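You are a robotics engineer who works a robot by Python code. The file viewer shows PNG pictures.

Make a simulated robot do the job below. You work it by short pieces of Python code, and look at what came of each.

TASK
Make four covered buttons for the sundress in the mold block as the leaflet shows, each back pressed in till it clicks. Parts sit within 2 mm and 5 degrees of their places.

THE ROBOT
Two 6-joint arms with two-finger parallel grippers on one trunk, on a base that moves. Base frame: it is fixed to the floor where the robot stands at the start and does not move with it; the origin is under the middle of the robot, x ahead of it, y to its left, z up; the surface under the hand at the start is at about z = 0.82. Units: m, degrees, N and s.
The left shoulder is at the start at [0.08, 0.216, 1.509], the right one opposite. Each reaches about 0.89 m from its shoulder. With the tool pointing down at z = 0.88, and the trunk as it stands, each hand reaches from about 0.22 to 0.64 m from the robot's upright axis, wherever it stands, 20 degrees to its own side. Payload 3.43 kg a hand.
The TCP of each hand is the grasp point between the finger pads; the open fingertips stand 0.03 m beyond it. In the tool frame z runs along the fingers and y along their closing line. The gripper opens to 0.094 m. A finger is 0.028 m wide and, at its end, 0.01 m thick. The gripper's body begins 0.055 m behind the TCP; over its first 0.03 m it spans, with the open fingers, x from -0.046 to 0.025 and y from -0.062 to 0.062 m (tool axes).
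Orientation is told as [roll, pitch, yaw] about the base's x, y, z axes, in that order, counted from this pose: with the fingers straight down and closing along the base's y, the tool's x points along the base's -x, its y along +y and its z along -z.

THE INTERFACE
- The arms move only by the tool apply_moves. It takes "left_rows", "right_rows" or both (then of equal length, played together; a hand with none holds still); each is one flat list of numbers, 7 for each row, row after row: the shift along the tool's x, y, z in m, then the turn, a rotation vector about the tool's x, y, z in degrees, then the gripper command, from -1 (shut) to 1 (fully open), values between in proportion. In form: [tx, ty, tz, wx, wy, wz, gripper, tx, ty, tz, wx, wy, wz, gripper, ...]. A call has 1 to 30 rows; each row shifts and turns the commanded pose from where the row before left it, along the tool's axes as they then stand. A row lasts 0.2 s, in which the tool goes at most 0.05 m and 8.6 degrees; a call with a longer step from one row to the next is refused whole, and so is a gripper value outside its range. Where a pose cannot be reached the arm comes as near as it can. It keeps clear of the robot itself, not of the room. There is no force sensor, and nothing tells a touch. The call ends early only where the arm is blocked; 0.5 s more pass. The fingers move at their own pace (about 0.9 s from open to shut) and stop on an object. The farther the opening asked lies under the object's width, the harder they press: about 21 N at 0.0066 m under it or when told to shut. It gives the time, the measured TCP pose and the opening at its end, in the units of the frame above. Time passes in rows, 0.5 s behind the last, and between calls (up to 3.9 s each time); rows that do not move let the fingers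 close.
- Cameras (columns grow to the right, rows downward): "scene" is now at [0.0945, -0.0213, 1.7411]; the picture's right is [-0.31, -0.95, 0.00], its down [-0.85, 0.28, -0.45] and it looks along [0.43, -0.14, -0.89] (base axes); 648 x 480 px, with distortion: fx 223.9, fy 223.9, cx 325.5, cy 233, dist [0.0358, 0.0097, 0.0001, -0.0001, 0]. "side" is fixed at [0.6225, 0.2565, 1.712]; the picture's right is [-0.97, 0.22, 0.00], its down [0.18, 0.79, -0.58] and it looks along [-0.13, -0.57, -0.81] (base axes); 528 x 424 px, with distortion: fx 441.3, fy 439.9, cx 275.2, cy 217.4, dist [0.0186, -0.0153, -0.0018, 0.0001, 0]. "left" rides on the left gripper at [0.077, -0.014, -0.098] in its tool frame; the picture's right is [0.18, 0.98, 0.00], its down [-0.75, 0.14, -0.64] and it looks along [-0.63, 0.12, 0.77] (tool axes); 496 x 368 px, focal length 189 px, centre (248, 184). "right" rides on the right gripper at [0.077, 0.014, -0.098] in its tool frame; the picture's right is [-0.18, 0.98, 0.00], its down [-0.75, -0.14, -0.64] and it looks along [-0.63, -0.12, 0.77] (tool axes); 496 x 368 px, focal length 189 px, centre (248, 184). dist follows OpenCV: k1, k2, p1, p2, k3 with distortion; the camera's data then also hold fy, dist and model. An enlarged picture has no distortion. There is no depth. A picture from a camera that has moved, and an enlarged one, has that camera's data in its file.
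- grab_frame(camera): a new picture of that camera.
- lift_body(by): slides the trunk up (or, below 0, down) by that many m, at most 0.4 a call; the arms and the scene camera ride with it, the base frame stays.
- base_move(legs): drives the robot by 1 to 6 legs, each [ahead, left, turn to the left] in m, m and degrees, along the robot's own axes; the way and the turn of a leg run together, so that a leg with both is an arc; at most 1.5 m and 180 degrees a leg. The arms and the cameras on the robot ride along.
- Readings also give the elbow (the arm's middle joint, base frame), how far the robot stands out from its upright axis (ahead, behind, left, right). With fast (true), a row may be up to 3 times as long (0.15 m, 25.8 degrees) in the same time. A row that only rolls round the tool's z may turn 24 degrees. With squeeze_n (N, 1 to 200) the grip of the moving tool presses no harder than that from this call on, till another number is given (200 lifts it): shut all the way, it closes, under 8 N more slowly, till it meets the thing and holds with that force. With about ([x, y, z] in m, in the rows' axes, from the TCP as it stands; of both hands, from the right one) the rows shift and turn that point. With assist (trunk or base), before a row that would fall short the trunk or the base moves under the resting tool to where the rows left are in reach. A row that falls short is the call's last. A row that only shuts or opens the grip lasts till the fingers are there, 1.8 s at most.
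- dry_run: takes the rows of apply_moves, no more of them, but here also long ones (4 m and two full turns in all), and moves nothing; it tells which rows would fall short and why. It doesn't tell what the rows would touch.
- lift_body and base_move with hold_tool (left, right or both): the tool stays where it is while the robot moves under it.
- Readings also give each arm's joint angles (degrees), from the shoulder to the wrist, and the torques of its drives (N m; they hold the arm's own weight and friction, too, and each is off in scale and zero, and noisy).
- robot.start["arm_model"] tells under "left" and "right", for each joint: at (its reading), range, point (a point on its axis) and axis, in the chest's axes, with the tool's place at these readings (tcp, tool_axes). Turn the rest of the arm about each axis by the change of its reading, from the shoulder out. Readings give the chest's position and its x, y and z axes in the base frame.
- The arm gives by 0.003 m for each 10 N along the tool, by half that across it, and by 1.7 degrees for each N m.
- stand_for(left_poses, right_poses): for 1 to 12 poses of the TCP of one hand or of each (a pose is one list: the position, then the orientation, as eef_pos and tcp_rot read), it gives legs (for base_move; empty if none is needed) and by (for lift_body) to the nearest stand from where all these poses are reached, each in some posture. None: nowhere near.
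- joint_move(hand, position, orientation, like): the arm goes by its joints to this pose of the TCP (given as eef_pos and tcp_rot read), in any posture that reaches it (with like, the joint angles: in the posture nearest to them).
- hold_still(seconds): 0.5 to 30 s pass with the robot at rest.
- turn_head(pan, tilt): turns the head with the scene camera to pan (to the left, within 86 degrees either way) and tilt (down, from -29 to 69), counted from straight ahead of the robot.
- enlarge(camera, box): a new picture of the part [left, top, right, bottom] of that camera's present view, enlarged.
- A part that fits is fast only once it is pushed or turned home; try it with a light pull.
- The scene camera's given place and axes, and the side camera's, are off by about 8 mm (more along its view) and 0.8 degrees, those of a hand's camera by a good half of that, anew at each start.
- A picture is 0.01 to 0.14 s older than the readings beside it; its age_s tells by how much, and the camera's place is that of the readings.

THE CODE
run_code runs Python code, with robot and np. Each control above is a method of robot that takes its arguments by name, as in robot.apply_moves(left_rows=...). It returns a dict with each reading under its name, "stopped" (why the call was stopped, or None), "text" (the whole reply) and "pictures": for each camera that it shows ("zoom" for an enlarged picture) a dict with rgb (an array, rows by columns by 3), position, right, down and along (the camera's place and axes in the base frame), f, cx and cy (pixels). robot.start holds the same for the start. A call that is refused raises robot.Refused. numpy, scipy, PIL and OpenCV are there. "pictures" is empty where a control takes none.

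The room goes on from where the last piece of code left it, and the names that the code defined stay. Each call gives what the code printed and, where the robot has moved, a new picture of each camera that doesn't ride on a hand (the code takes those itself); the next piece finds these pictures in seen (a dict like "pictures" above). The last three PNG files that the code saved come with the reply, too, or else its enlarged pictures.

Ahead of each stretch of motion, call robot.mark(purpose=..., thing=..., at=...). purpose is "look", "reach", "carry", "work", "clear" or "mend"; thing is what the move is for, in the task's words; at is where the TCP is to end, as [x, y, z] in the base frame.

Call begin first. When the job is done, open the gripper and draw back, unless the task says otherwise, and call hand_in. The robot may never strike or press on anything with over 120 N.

Request:
begin()

```text
The code runs in /workdir/runs/start0.
time_s: 0.0
left_eef_pos: [0.4495, 0.1017, 1.0492]
left_tcp_rot: [0.0, 0.0, 0.0]
left_gripper_width: 0.0939
left_joint angles: [-17.2, 7.4, 0.0, 107.6, 0.0, -115.0, 17.2]
left_joint torques: [0.04, 10.9, 0.52, 6.8, 0.06, 0.03, -0.21]
left_elbow: [0.1593, 0.1935, 1.1539]
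right_eef_pos: [0.4477, -0.3181, 1.0485]
right_tcp_rot: [0.0, -0.1, 0.0]
right_gripper_width: 0.0941
right_joint angles: [15.6, 6.4, 0.0, 108.9, 0.0, -115.2, -15.6]
right_joint torques: [-0.67, 13.65, 0.04, 9.19, 0.09, -0.06, 0.02]
right_elbow: [0.1546, -0.2347, 1.1522]
trunk travel left (down, up): [-0.84, 0.0]
robot x, y, heading: [0.0001, -0.003, 0.0]
stands out: [0.499, 0.332, 0.304, 0.38]
chest position: [0.0001, 0.0003, 1.5092]
chest axes: [[1.0, 0.0, -0.0002], [0.0, 1.0, 0.0], [0.0002, 0.0, 1.0]]
head pan, tilt: [-18.3, 63.2]
at 0 s; pictures: scene, side
```

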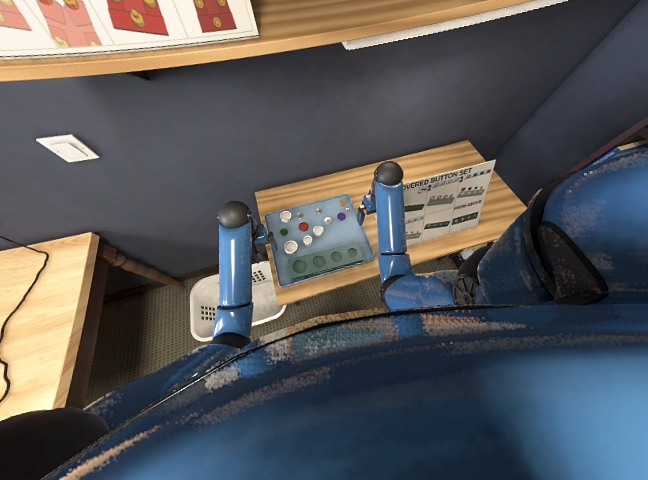

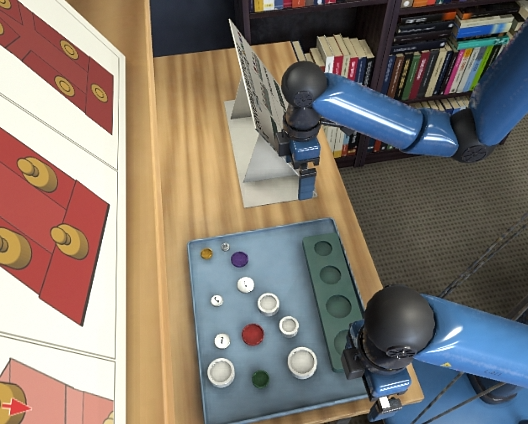

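```python
from PIL import Image
import cv2
def save(p,name): Image.fromarray(p['rgb']).save(name)
print(robot.start.keys())
a=robot.enlarge(camera='scene',box=[395,150,505,250]); print(a['text']); save(a['pictures']['zoom'],'leaf.png')
b=robot.enlarge(camera='scene',box=[260,185,380,295]); save(b['pictures']['zoom'],'tray.png')
c=robot.enlarge(camera='side',box=[180,210,380,424]); save(c['pictures']['zoom'],'tray2.png')
```

```text
dict_keys(['stopped', 'text', 'time_s', 'left_eef_pos', 'left_tcp_rot', 'left_gripper_width', 'left_joint angles', 'left_joint torques', 'left_elbow', 'right_eef_pos', 'right_tcp_rot', 'right_gripper_width', 'right_joint angles', 'right_joint torques', 'right_elbow', 'trunk travel left (down, up)', 'robot x, y, heading', 'stands out', 'chest position', 'chest axes', 'head pan, tilt', 'pictures', 'arm_model'])
4.85 times; it has an f, cx and cy of its own
at 0 s; pictures: leaf.png, tray.png, tray2.png
```

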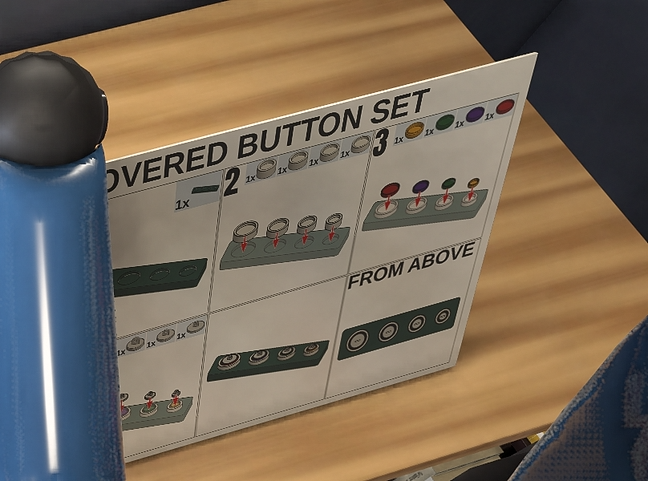

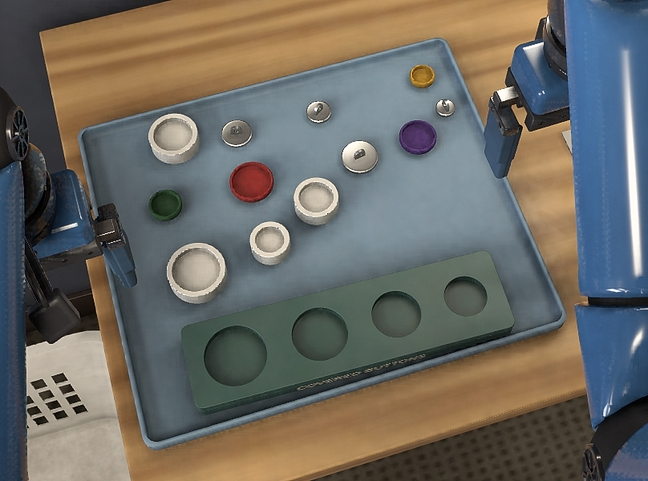

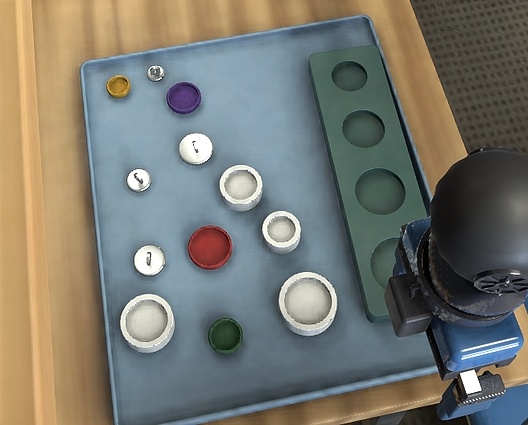

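```python
def zoom(cam,box,name,scale=1):
    r=robot.enlarge(camera=cam,box=box); p=r['pictures']['zoom']
    im=Image.fromarray(p['rgb'])
    if scale!=1: im=im.resize((int(im.width*scale),int(im.height*scale)),Image.BICUBIC)
    im.save(name); print(name,r['text'],p['rgb'].shape)
    return p
zoom('scene',[420,165,495,205],'l1.png',2)
zoom('scene',[400,195,470,245],'l2.png',2)
zoom('scene',[440,190,495,230],'l3.png',2)
```

```text
l1.png 8.99 times; it has an f, cx and cy of its own (481, 648, 3)
l2.png 9.51 times; it has an f, cx and cy of its own (481, 648, 3)
l3.png 12.15 times; it has an f, cx and cy of its own (481, 648, 3)
at 0 s; pictures: l1.png, l2.png, l3.png
```

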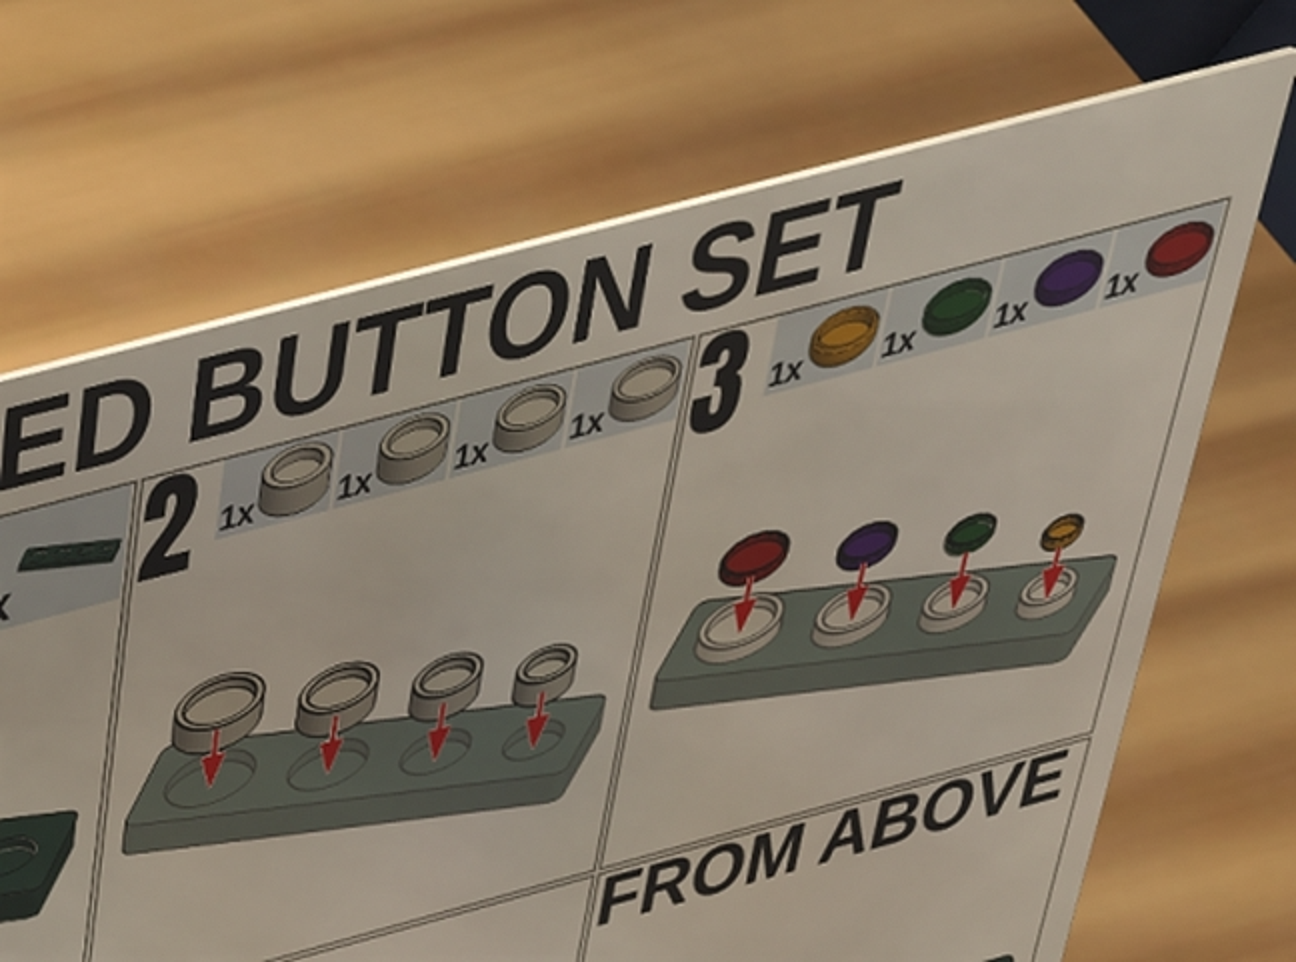

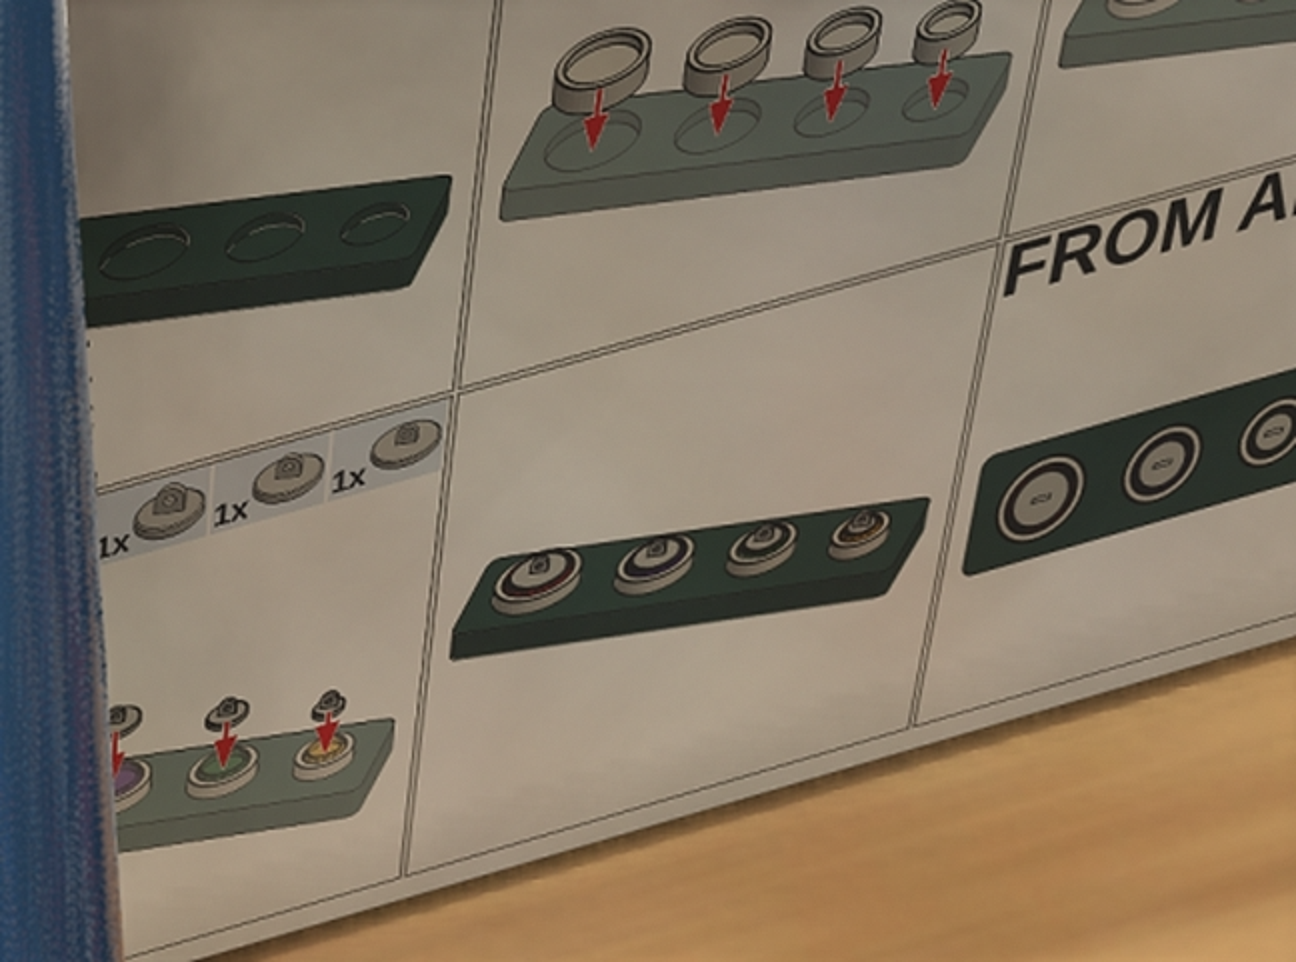

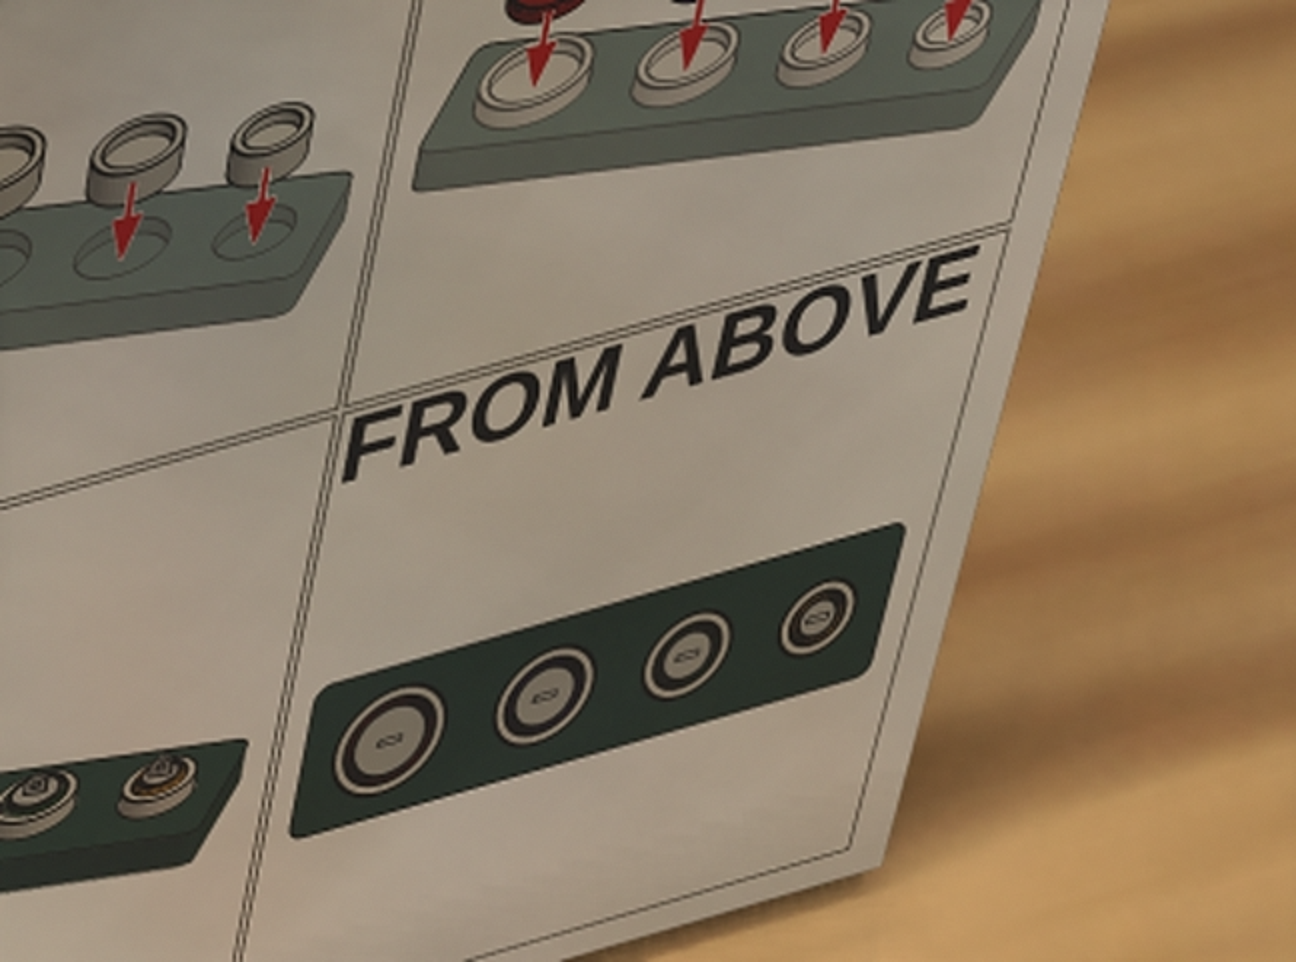

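```python
for c in ['left','right']:
    r=robot.grab_frame(camera=c); p=r['pictures'][c]; print(r['text']); print({k:v for k,v in p.items() if k!='rgb'})
    Image.fromarray(p['rgb']).resize((992,736),Image.BICUBIC).save(c+'.png')
print(robot.start['arm_model'])
for k,p in robot.start['pictures'].items(): print(k,{k:v for k,v in p.items() if k!='rgb'})
```

```text
taken
{'position': array([0.3722, 0.0857, 1.1469]), 'right': array([-0.1846,  0.9828, -0.0013]), 'down': array([0.7527, 0.1422, 0.6428]), 'along': array([ 0.632 ,  0.1178, -0.766 ]), 'f': 188.6, 'cx': 248.0, 'cy': 184.0, 'age_s': 0.088}
taken
{'position': array([ 0.3701, -0.3054,  1.1463]), 'right': array([ 1.832e-01,  9.831e-01, -8.000e-04]), 'down': array([ 0.7523, -0.1397,  0.6439]), 'along': array([ 0.6328, -0.1186, -0.7652]), 'f': 188.6, 'cx': 248.0, 'cy': 184.0, 'age_s': 0.11}
{'left': {'at': [-17.18, 7.37, 0.0, 107.61, 0.0, -114.98, 17.18], 'range': [[-107.0, 107.0], [-66.0, 124.0], [0.0, 0.0], [2.0, 147.0], [-164.0, 164.0], [-115.0, 115.0], [-172.0, 172.0]], 'point': [[0.0797, 0.2157, 0.1021], [0.0797, 0.2157, 0.0002], [0.0931, 0.2116, -0.1076], [0.1593, 0.1911, -0.3545], [0.2622, 0.1593, -0.3451], [0.4492, 0.1014, -0.2538], [0.4492, 0.1014, -0.3238]], 'axis': [[-0.0002, 0.0, 1.0], [-0.2954, -0.9554, 0.0], [0.0, 0.0, 0.0], [-0.2954, -0.9554, 0.0], [-0.8659, 0.2678, -0.4226], [-0.2954, -0.9554, -0.0001], [-0.0003, 0.0, 1.0]], 'slides': [False, False, False, False, False, False, False], 'tcp': [0.4492, 0.1014, -0.4588], 'tool_axes': [[-1.0, 0.0, -0.0003], [0.0, 1.0, 0.0], [0.0003, 0.0, -1.0]]}, 'right': {'at': [15.64, 6.35, 0.0, 108.92, -0.01, -115.17, -15.64], 'range': [[-107.0, 107.0], [-66.0, 124.0], [0.0, 0.0], [2.0, 147.0], [-164.0, 164.0], [-115.0, 115.0], [-172.0, 172.0]], 'point': [[0.0797, -0.2156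, 0.1021], [0.0797, -0.2156, 0.0002], [0.0913, -0.2188, -0.1078], [0.1538, -0.2363, -0.3559], [0.2575, -0.2653, -0.3459], [0.4455, -0.318, -0.2537], [0.4457, -0.318, -0.3237]], 'axis': [[0.0002, 0.0, -1.0], [-0.2696, -0.963, 0.0], [0.0, 0.0, 0.0], [-0.2696, -0.963, 0.0], [0.8707, -0.2438, 0.4271], [-0.2697, -0.963, 0.0001], [0.0019, -0.0006, -1.0]], 'slides': [False, False, False, False, False, False, False], 'tcp': [0.4459, -0.3181, -0.4587], 'tool_axes': [[-1.0, 0.0, -0.0019], [0.0, 1.0, -0.0006], [0.0019, -0.0006, -1.0]]}}
scene {'position': array([ 0.0945, -0.0213,  1.7411]), 'right': array([-0.3143, -0.9493,  0.    ]), 'down': array([-0.8477,  0.2807, -0.4501]), 'along': array([ 0.4273, -0.1415, -0.893 ]), 'f': 223.9, 'cx': 325.5, 'cy': 233.0, 'fy': 223.9, 'dist': array([ 0.0358,  0.0097,  0.0001, -0.0001,  0.    ]), 'model': 'radial', 'age_s': 0.089}
right {'position': array([ 0.3701, -0.3054,  1.1463]), 'right': array([ 1.832e-01,  9.831e-01, -8.000e-04]), 'down': array([ 0.7523, -0.1397,  0.6439]), 'along': array([ 0.6328, -0.1186, -0.7652]), 'f': 188.6, 'cx': 248.0, 'cy': 184.0, 'age_s': 0.11}
left {'position': array([0.3722, 0.0857, 1.1469]), 'right': array([-0.1846,  0.9828, -0.0013]), 'down': array([0.7527, 0.1422, 0.6428]), 'along': array([ 0.632 ,  0.1178, -0.766 ]), 'f': 188.6, 'cx': 248.0, 'cy': 184.0, 'age_s': 0.088}
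side {'position': array([0.6225, 0.2565, 1.712 ]), 'right': array([-0.9748,  0.2232,  0.    ]), 'down': array([ 0.1815,  0.7928, -0.5819]), 'along': array([-0.1299, -0.5672, -0.8133]), 'f': 441.3, 'cx': 275.2, 'cy': 217.4, 'fy': 439.9, 'dist': array([ 0.0186, -0.0153, -0.0018,  0.0001,  0.    ]), 'model': 'radial', 'age_s': 0.096}
at 0 s; pictures: left.png, right.png
```

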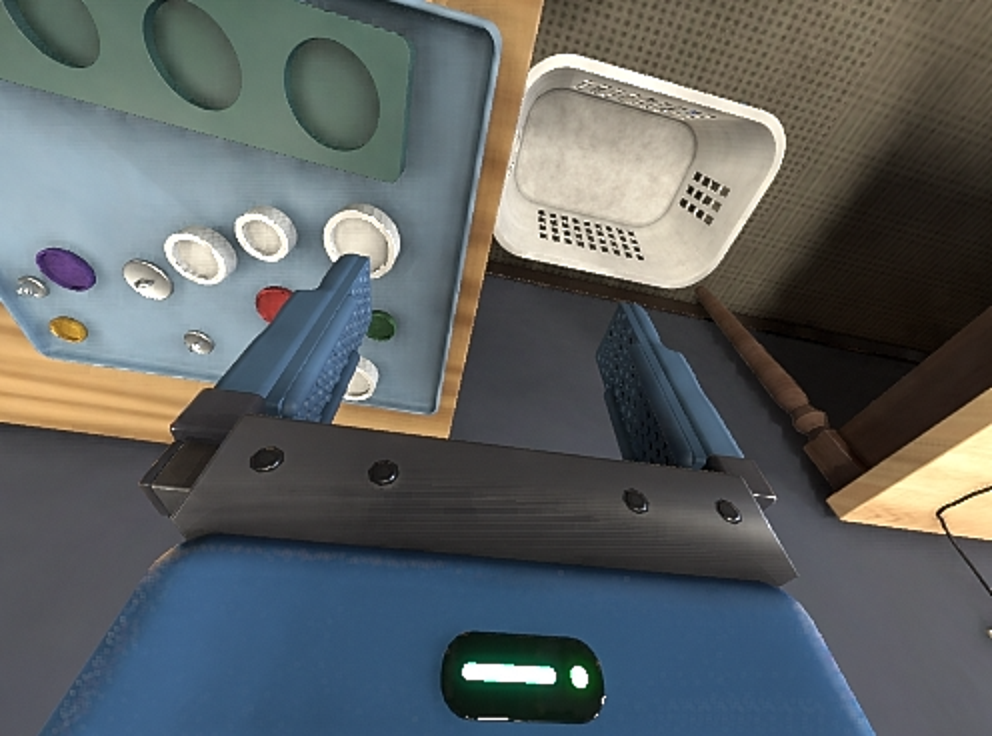

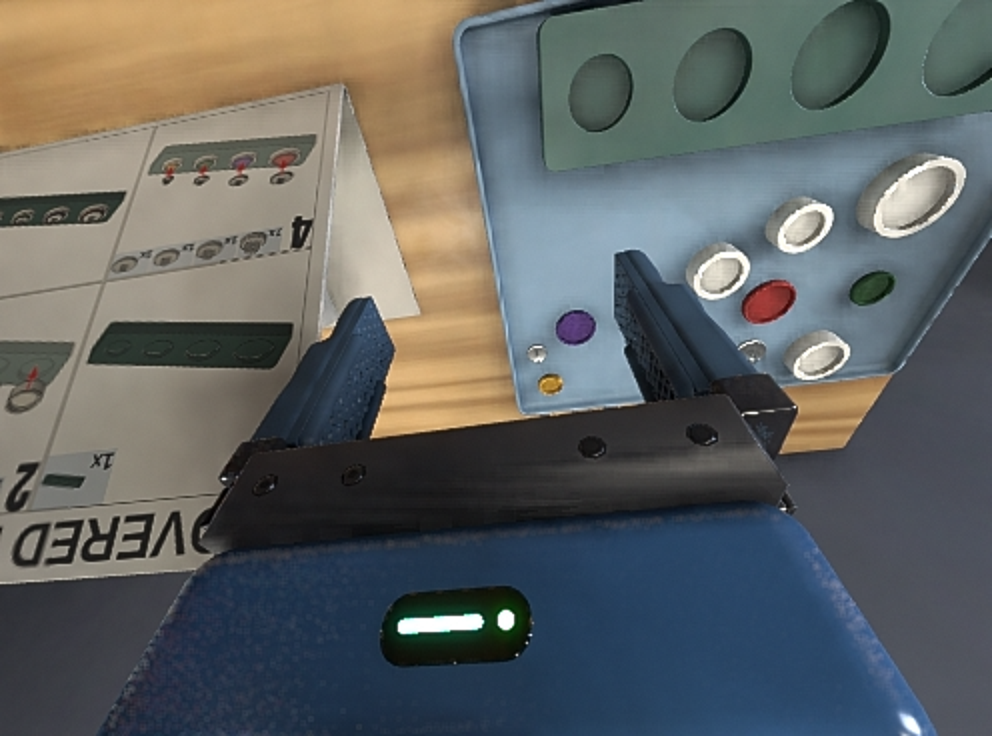

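```python
p=robot.enlarge(camera='right',box=[40,50,180,150])['pictures']['zoom']
Image.fromarray(p['rgb']).rotate(180).resize((p['rgb'].shape[1]*2,p['rgb'].shape[0]*2),Image.BICUBIC).save('r1.png')
p=robot.enlarge(camera='right',box=[0,130,180,290])['pictures']['zoom']
Image.fromarray(p['rgb']).rotate(180).resize((p['rgb'].shape[1]*2,p['rgb'].shape[0]*2),Image.BICUBIC).save('r2.png')
zoom('scene',[450,208,482,228],'l3.png',2)
```

```text
l3.png 16.30 times; it has an f, cx and cy of its own (481, 648, 3)
at 0 s; pictures: r1.png, r2.png, l3.png
```

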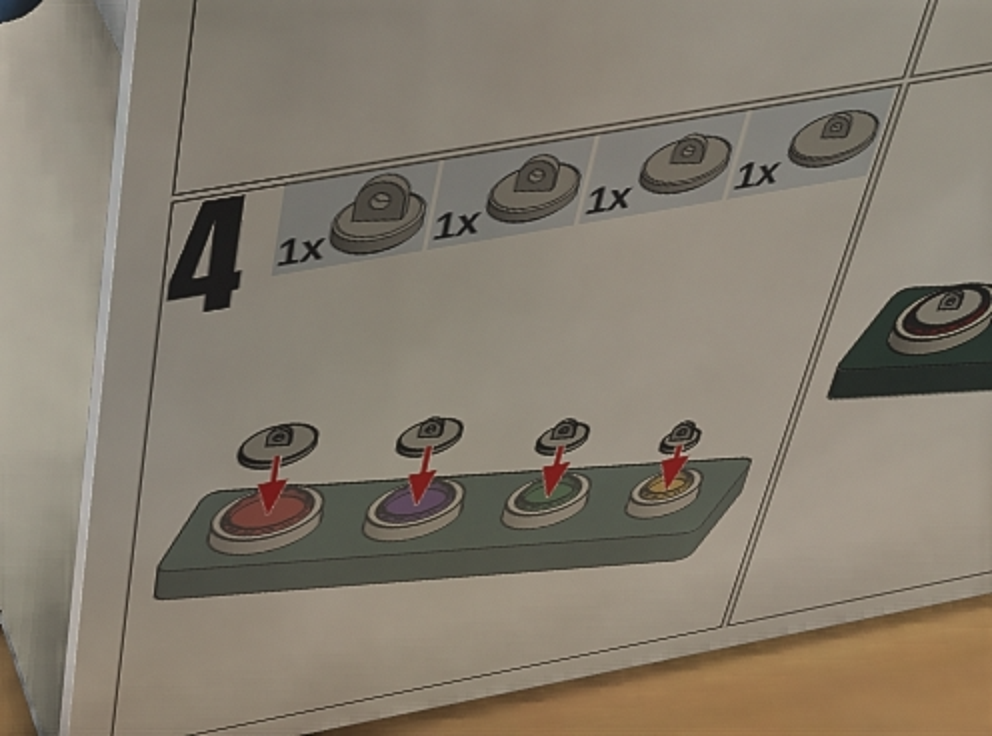

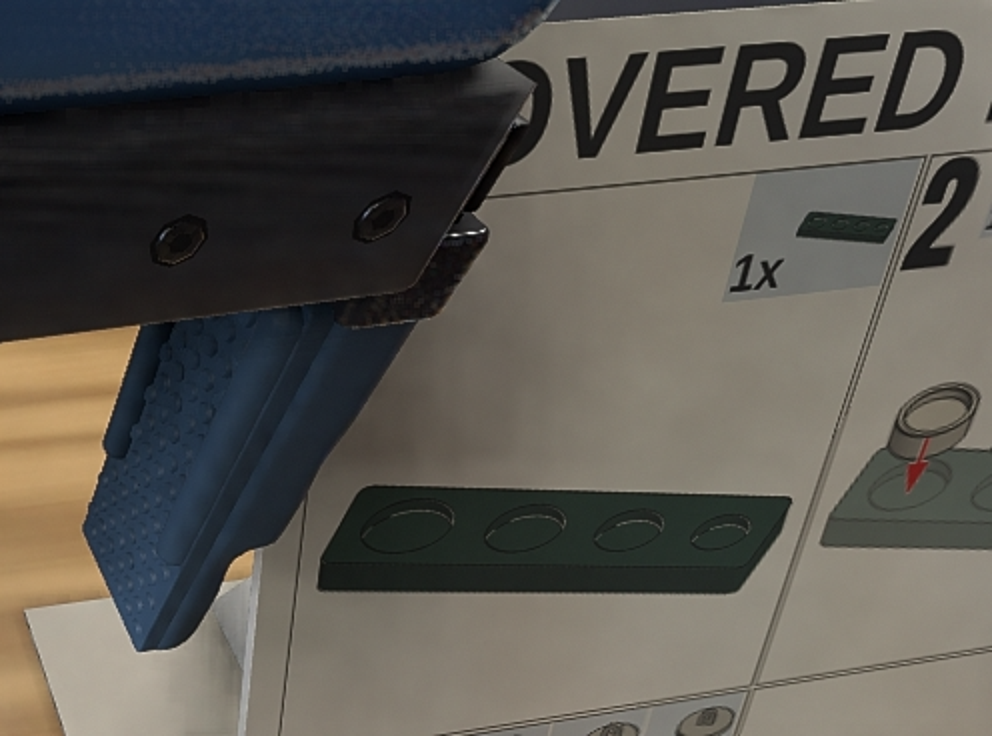

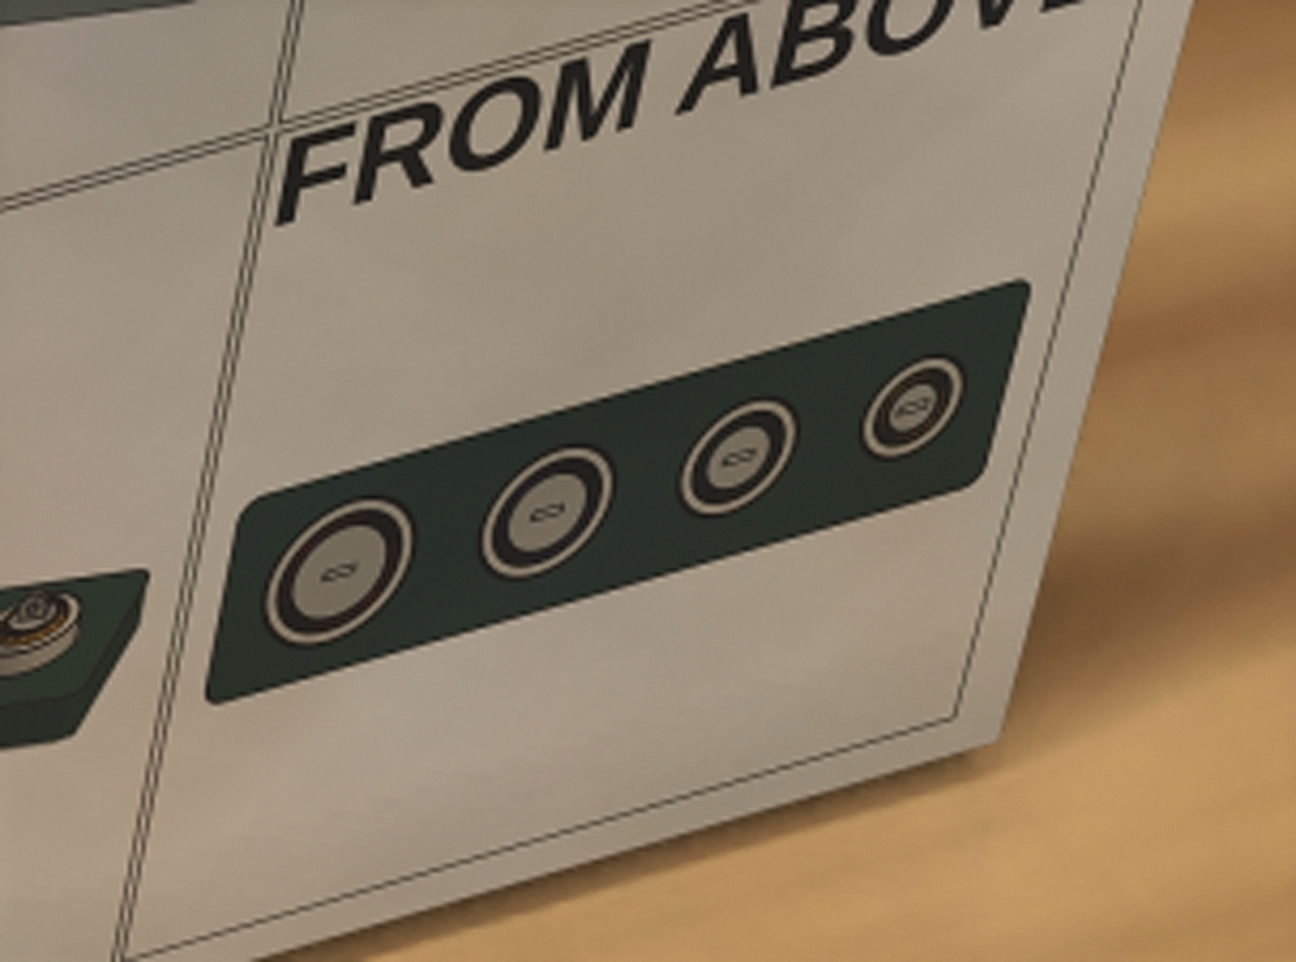

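```python
import pickle, os
def meta(p): return {k:(np.round(v,4) if isinstance(v,np.ndarray) else v) for k,v in p.items() if k!='rgb'}
Z={}
Z['sc0']=zoom('scene',[268,195,372,285],'a.png',2); print(meta(Z['sc0']))
Z['sd0']=zoom('side',[190,230,290,310],'b.png',2); print(meta(Z['sd0']))
Z['sd1']=zoom('side',[195,310,325,400],'c.png',2); print(meta(Z['sd1']))
```

```text
a.png 5.36 times; it has an f, cx and cy of its own (481, 648, 3)
{'position': array([ 0.0945, -0.0213,  1.7411]), 'right': array([-0.3143, -0.9493,  0.    ]), 'down': array([-0.8477,  0.2807, -0.4501]), 'along': array([ 0.4273, -0.1415, -0.893 ]), 'f': 1199.3, 'cx': 353.2, 'cy': 203.2, 'age_s': 0.089}
b.png 5.29 times; it has an f, cx and cy of its own (425, 528, 3)
{'position': array([0.6225, 0.2565, 1.712 ]), 'right': array([-0.9748,  0.2232,  0.    ]), 'down': array([ 0.1815,  0.7928, -0.5819]), 'along': array([-0.1299, -0.5672, -0.8133]), 'f': 2332.5, 'cx': 449.9, 'cy': -66.7, 'age_s': 0.096}
c.png 4.06 times; it has an f, cx and cy of its own (425, 528, 3)
{'position': array([0.6225, 0.2565, 1.712 ]), 'right': array([-0.9748,  0.2232,  0.    ]), 'down': array([ 0.1815,  0.7928, -0.5819]), 'along': array([-0.1299, -0.5672, -0.8133]), 'f': 1792.3, 'cx': 325.6, 'cy': -348.1, 'age_s': 0.096}
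at 0 s; pictures: a.png, b.png, c.png
```

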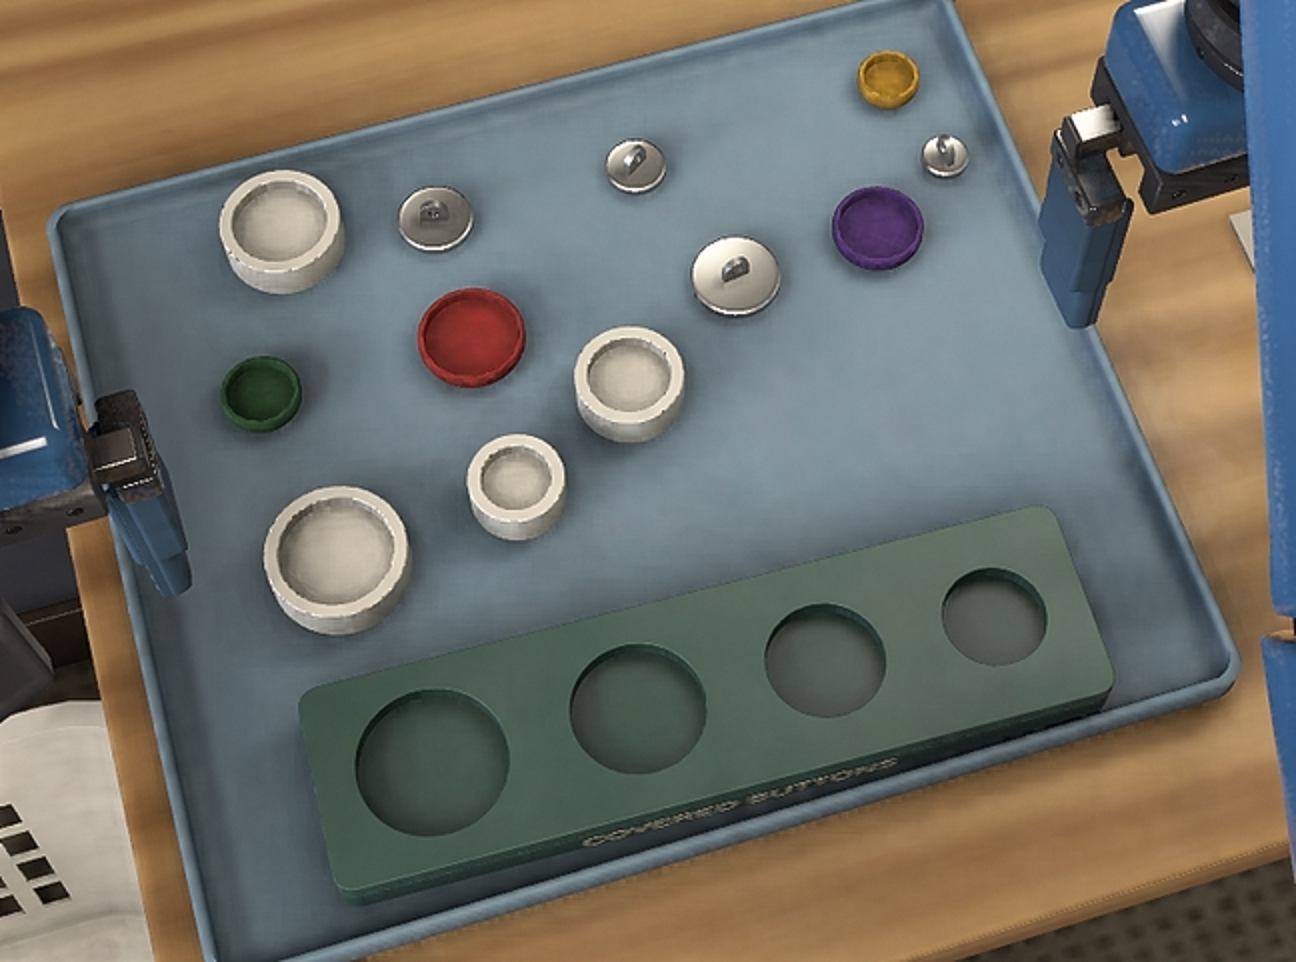

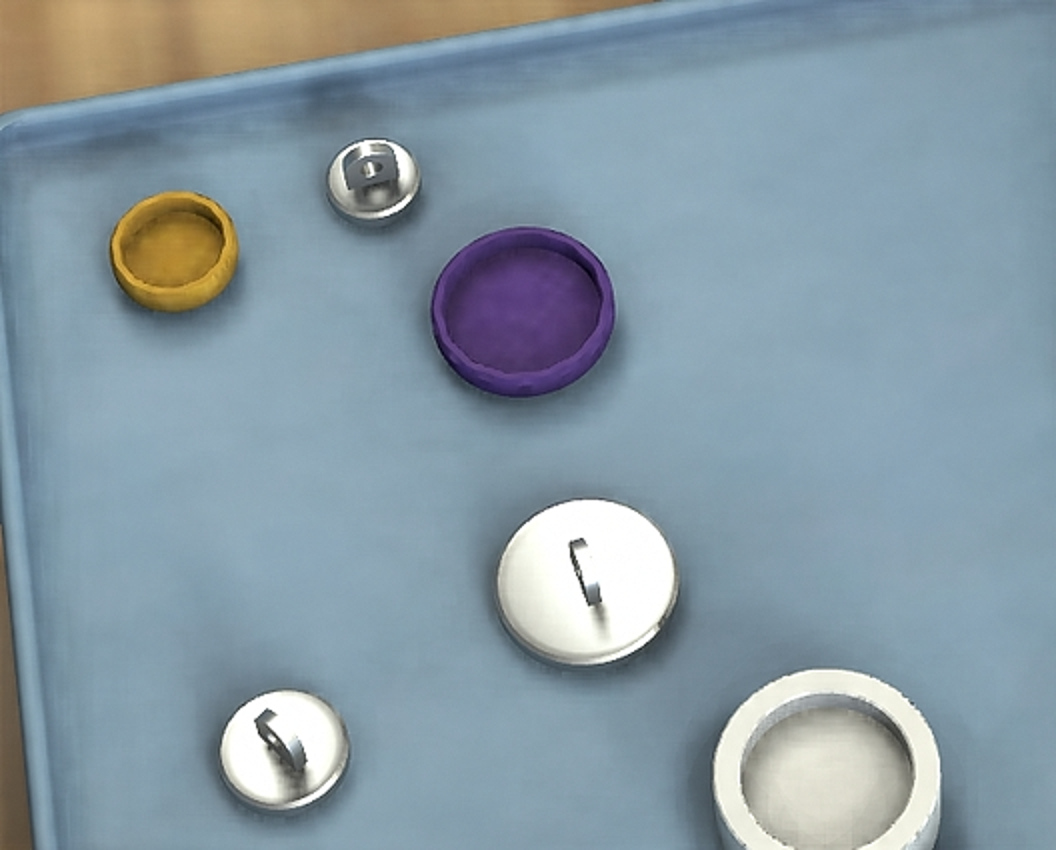

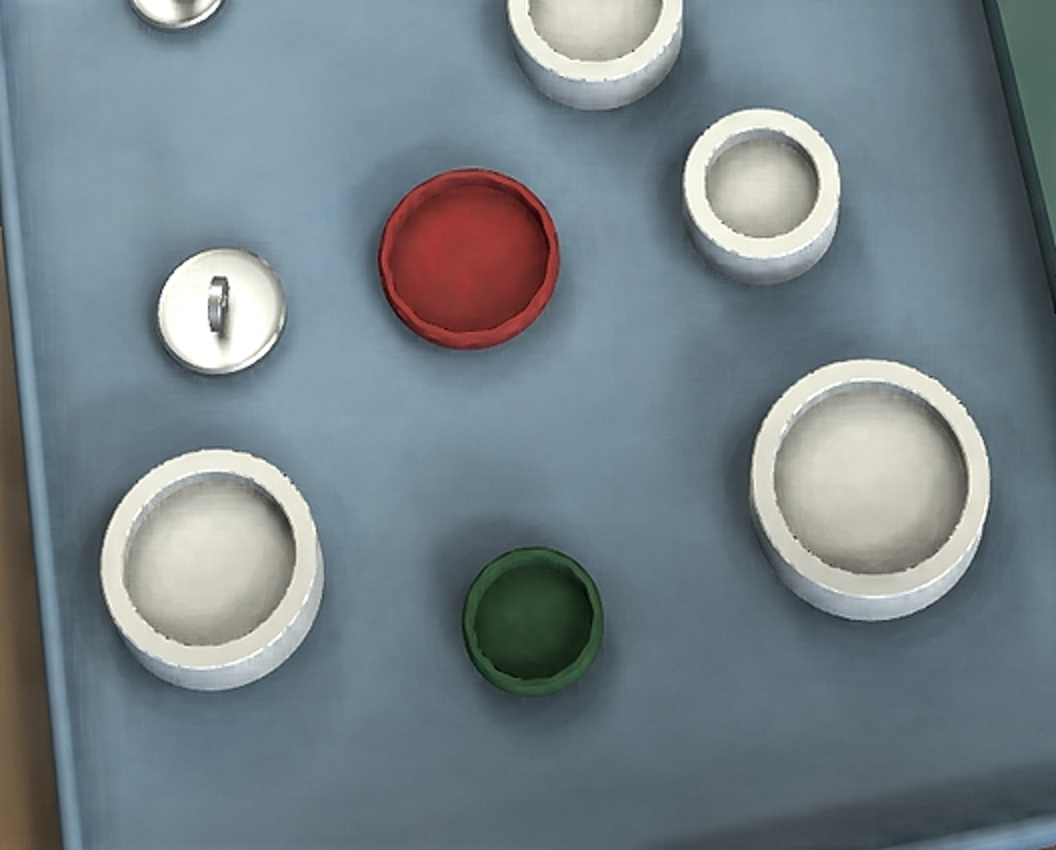

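```python
from scipy.spatial.transform import Rotation as Rot
from scipy.optimize import least_squares
from scipy.ndimage import map_coordinates, gaussian_filter
np.set_printoptions(precision=4,suppress=True,linewidth=160)
def Rc(p):
    M=np.array([p['right'],p['down'],p['along']]).T
    u,s,vt=np.linalg.svd(M); return u@vt
def ray(p,uv):
    d=Rc(p)@np.array([(uv[0]-p['cx'])/p['f'],(uv[1]-p['cy'])/p['f'],1.]); return d/np.linalg.norm(d)
def proj(p,X):
    q=(np.asarray(X)-p['position'])@Rc(p)
    return np.stack([p['cx']+p['f']*q[...,0]/q[...,2],p['cy']+p['f']*q[...,1]/q[...,2]],-1)
def tri(obs):
    A=np.zeros((3,3));b=np.zeros(3)
    for p,uv in obs:
        d=ray(p,uv);M=np.eye(3)-np.outer(d,d);A+=M;b+=M@p['position']
    return np.linalg.solve(A,b)
L0=robot.grab_frame(camera='left')['pictures']['left']; R0=robot.grab_frame(camera='right')['pictures']['right']
clicks={
'sc0':dict(M1=(337,552),M2=(281,221),M3=(629,375),M4=(516,479),S1=(471,334),S2=(878,224),S3=(261,389),S4=(889,75),B1=(736,274),B2=(436,217),B3=(635,164),B4=(945,154),P1=(433,762),P2=(638,708),P3=(825,660),P4=(994,616)),
'sd0':dict(S4=(174,241),B4=(373,178),S2=(523,303),B1=(587,578),B3=(284,746),M3=(827,768)),
'sd1':dict(S1=(469,252),M4=(761,183),B2=(221,308),M1=(870,477),M2=(209,557),S3=(533,616)),
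'L0':dict(M1=(357,245),M4=(262,236),M3=(195,258),P1=(332,94),P2=(192,53),S2=(65,270),S4=(68,330),B1=(146,279),B3=(198,341),B4=(31,287)),
'R0':dict(P4=(601,92),P3=(712,74),P2=(840,53),M1=(918,197),M4=(803,226),M3=(720,272),S1=(770,302),S3=(872,288),M2=(820,357),S2=(576,327),S4=(551,384),B4=(537,353))}
Z['L0']=L0;Z['R0']=R0
P0={}
for n in clicks['sc0']:
    obs=[(Z[k],np.array(v[n])/2) for k,v in clicks.items() if n in v]
    X=tri(obs);P0[n]=X
    print(n,X,[ (k,np.round(proj(Z[k],X)-np.array(v[n])/2,1).tolist()) for k,v in clicks.items() if n in v])
for cam,box in [('left',[100,50,183,111]),('scene',[300,200,408,280]),('side',[200,250,288,320])]:
    p=robot.enlarge(camera=cam,box=box)['pictures']['zoom']; print(cam,p['rgb'].shape,p['f'],p['cx'],p['cy'])
```

```text
M1 [ 0.5118 -0.0018  0.8409] [('sc0', [1.4, -3.1]), ('sd1', [-5.8, -5.2]), ('L0', [2.2, -1.4]), ('R0', [2.1, -1.4])]
M2 [ 0.6707 -0.017   0.8381] [('sc0', [1.5, 0.5]), ('sd1', [-4.3, -0.1]), ('R0', [1.1, -0.5])]
M3 [ 0.5496 -0.1387  0.8416] [('sc0', [1.4, -0.7]), ('sd0', [-6.2, -5.0]), ('L0', [1.2, -0.9]), ('R0', [1.6, -0.7])]
M4 [ 0.5198 -0.0799  0.8398] [('sc0', [1.1, -1.7]), ('sd1', [-5.9, -3.6]), ('L0', [1.3, -1.0]), ('R0', [2.0, -1.4])]
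S1 [ 0.5954 -0.0809  0.8305] [('sc0', [0.9, -0.3]), ('sd1', [-5.1, -1.3]), ('R0', [1.3, -1.4])]
S2 [ 0.5897 -0.2644  0.8333] [('sc0', [-0.5, 1.1]), ('sd0', [-5.4, -5.8]), ('L0', [0.3, -0.2]), ('R0', [0.8, -0.7])]
S3 [0.5986 0.0109 0.8282] [('sc0', [1.8, 0.0]), ('sd1', [-6.6, -0.1]), ('R0', [2.0, -1.5])]
S4 [ 0.6613 -0.296   0.8341] [('sc0', [-0.4, 1.6]), ('sd0', [-4.7, -5.0]), ('L0', [0.0, 0.1]), ('R0', [0.6, -0.5])]
B1 [ 0.5865 -0.1965  0.8322] [('sc0', [-1.4, 0.7]), ('sd0', [-1.2, -6.6]), ('L0', [1.1, -0.1])]
B2 [ 0.6573 -0.0807  0.8291] [('sc0', [-0.7, 0.8]), ('sd1', [-1.1, -1.5])]
B3 [ 0.6539 -0.1725  0.8317] [('sc0', [-0.4, 1.1]), ('sd0', [-0.8, -5.5]), ('L0', [1.0, 0.3])]
B4 [ 0.616  -0.3059  0.8314] [('sc0', [-0.8, 0.8]), ('sd0', [-4.9, -8.5]), ('L0', [0.8, 0.0]), ('R0', [0.8, -0.9])]
P1 [ 0.4113 -0.0144  0.8448] [('sc0', [0.6, -2.2]), ('L0', [0.8, -1.2])]
P2 [ 0.4079 -0.0975  0.8437] [('sc0', [1.0, -2.7]), ('L0', [1.4, 0.6]), ('R0', [0.9, -2.2])]
P3 [ 0.4048 -0.1728  0.8405] [('sc0', [-1.5, -1.9]), ('R0', [-0.4, -1.6])]
P4 [ 0.401  -0.2431  0.8416] [('sc0', [-2.0, -2.0]), ('R0', [-0.8, -1.7])]
left (368, 496, 3) 1126.9 884.4 802.5
scene (481, 648, 3) 1348.0 153.5 198.6
side (425, 528, 3) 2648.3 450.9 -194.6
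at 0 s; pictures: 018_zoom.png, 019_zoom.png, 020_zoom.png
```

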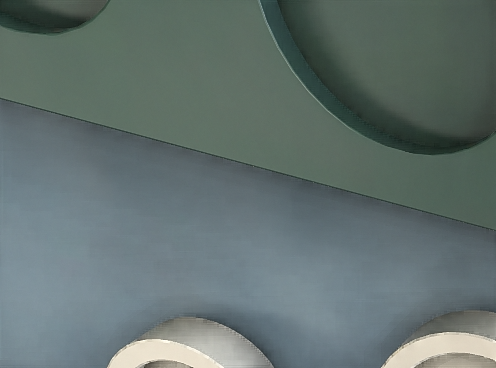

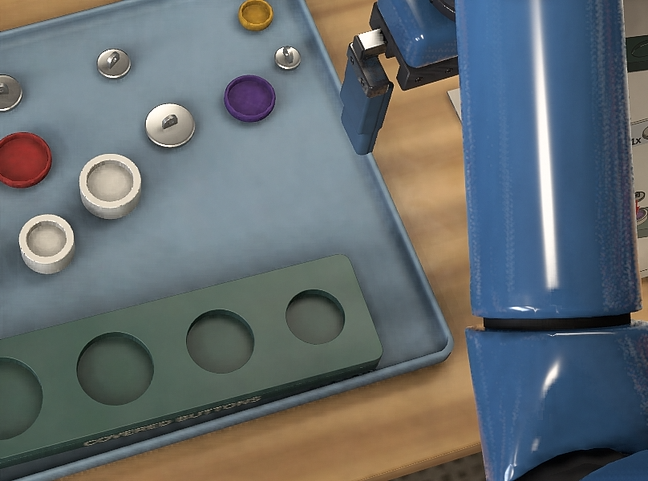

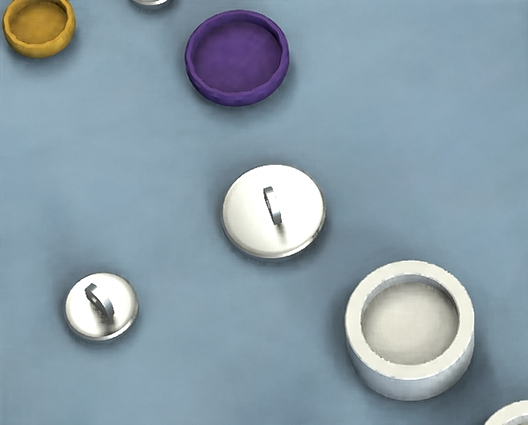

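```python
import time
SZ={'scene':(648,480),'side':(528,424),'left':(496,368),'right':(496,368)}
F0={'scene':(223.9,325.5,233.),'side':(441.3,275.2,217.4),'left':(188.6,248.,184.),'right':(188.6,248.,184.)}
def hires(cam,box,mag=6):
    W,H=SZ[cam]; f0,cx0,cy0=F0[cam]
    tw,th=int(W/mag),int(H/mag)
    l,t,r,b=[int(round(v)) for v in box]; l=max(l,0);t=max(t,0);r=min(r,W);b=min(b,H)
    nx=max(1,int(np.ceil((r-l-4)/(tw-4)))); ny=max(1,int(np.ceil((b-t-4)/(th-4))))
    xs=np.linspace(l,max(l,r-tw),nx) if nx>1 else [(l+r-tw)/2]; ys=np.linspace(t,max(t,b-th),ny) if ny>1 else [(t+b-th)/2]
    F=f0*mag; CX=(cx0-l)*mag; CY=(cy0-t)*mag
    ow,oh=int((r-l)*mag),int((b-t)*mag)
    acc=np.zeros((oh,ow,3),np.float32); ws=np.zeros((oh,ow),np.float32)
    for y in ys:
        for x in xs:
            x=int(np.clip(round(x),0,W-tw)); y=int(np.clip(round(y),0,H-th))
            res=robot.enlarge(camera=cam,box=[x,y,x+tw,y+th]); p=res['pictures']['zoom']
            s=F/p['f']
            # index coords: U+0.5-CX = s*(u+0.5-cx)
            A=np.array([[s,0,s*(0.5-p['cx'])+CX-0.5],[0,s,s*(0.5-p['cy'])+CY-0.5]])
            h,w=p['rgb'].shape[:2]
            wy=np.minimum(np.arange(h),np.arange(h)[::-1]).clip(0,12); wx=np.minimum(np.arange(w),np.arange(w)[::-1]).clip(0,12)
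            wt=np.outer(wy,wx).astype(np.float32)
            im=cv2.warpAffine(p['rgb'].astype(np.float32),A,(ow,oh),flags=cv2.INTER_CUBIC,borderMode=cv2.BORDER_REPLICATE)
            wt=cv2.warpAffine(wt,A,(ow,oh),flags=cv2.INTER_LINEAR)
            acc+=im*wt[...,None]; ws+=wt
    out=dict(p); out['rgb']=np.clip(acc/np.maximum(ws,1e-6)[...,None],0,255).astype(np.uint8); out['f']=F;out['cx']=CX;out['cy']=CY;out['cam']=cam
    return out
t=time.time()
V={}
V['sc0']=hires('scene',[268,195,372,285])
V['sd0']=hires('side',[192,228,362,396])
V['L0']=hires('left',[0,0,250,215])
V['R0']=hires('right',[230,0,496,210])
print(time.time()-t)
save(V['sd0'],'a.png');save(V['L0'],'b.png');save(V['R0'],'c.png')
```

```text
25.857138872146606
at 0 s; pictures: a.png, b.png, c.png
```

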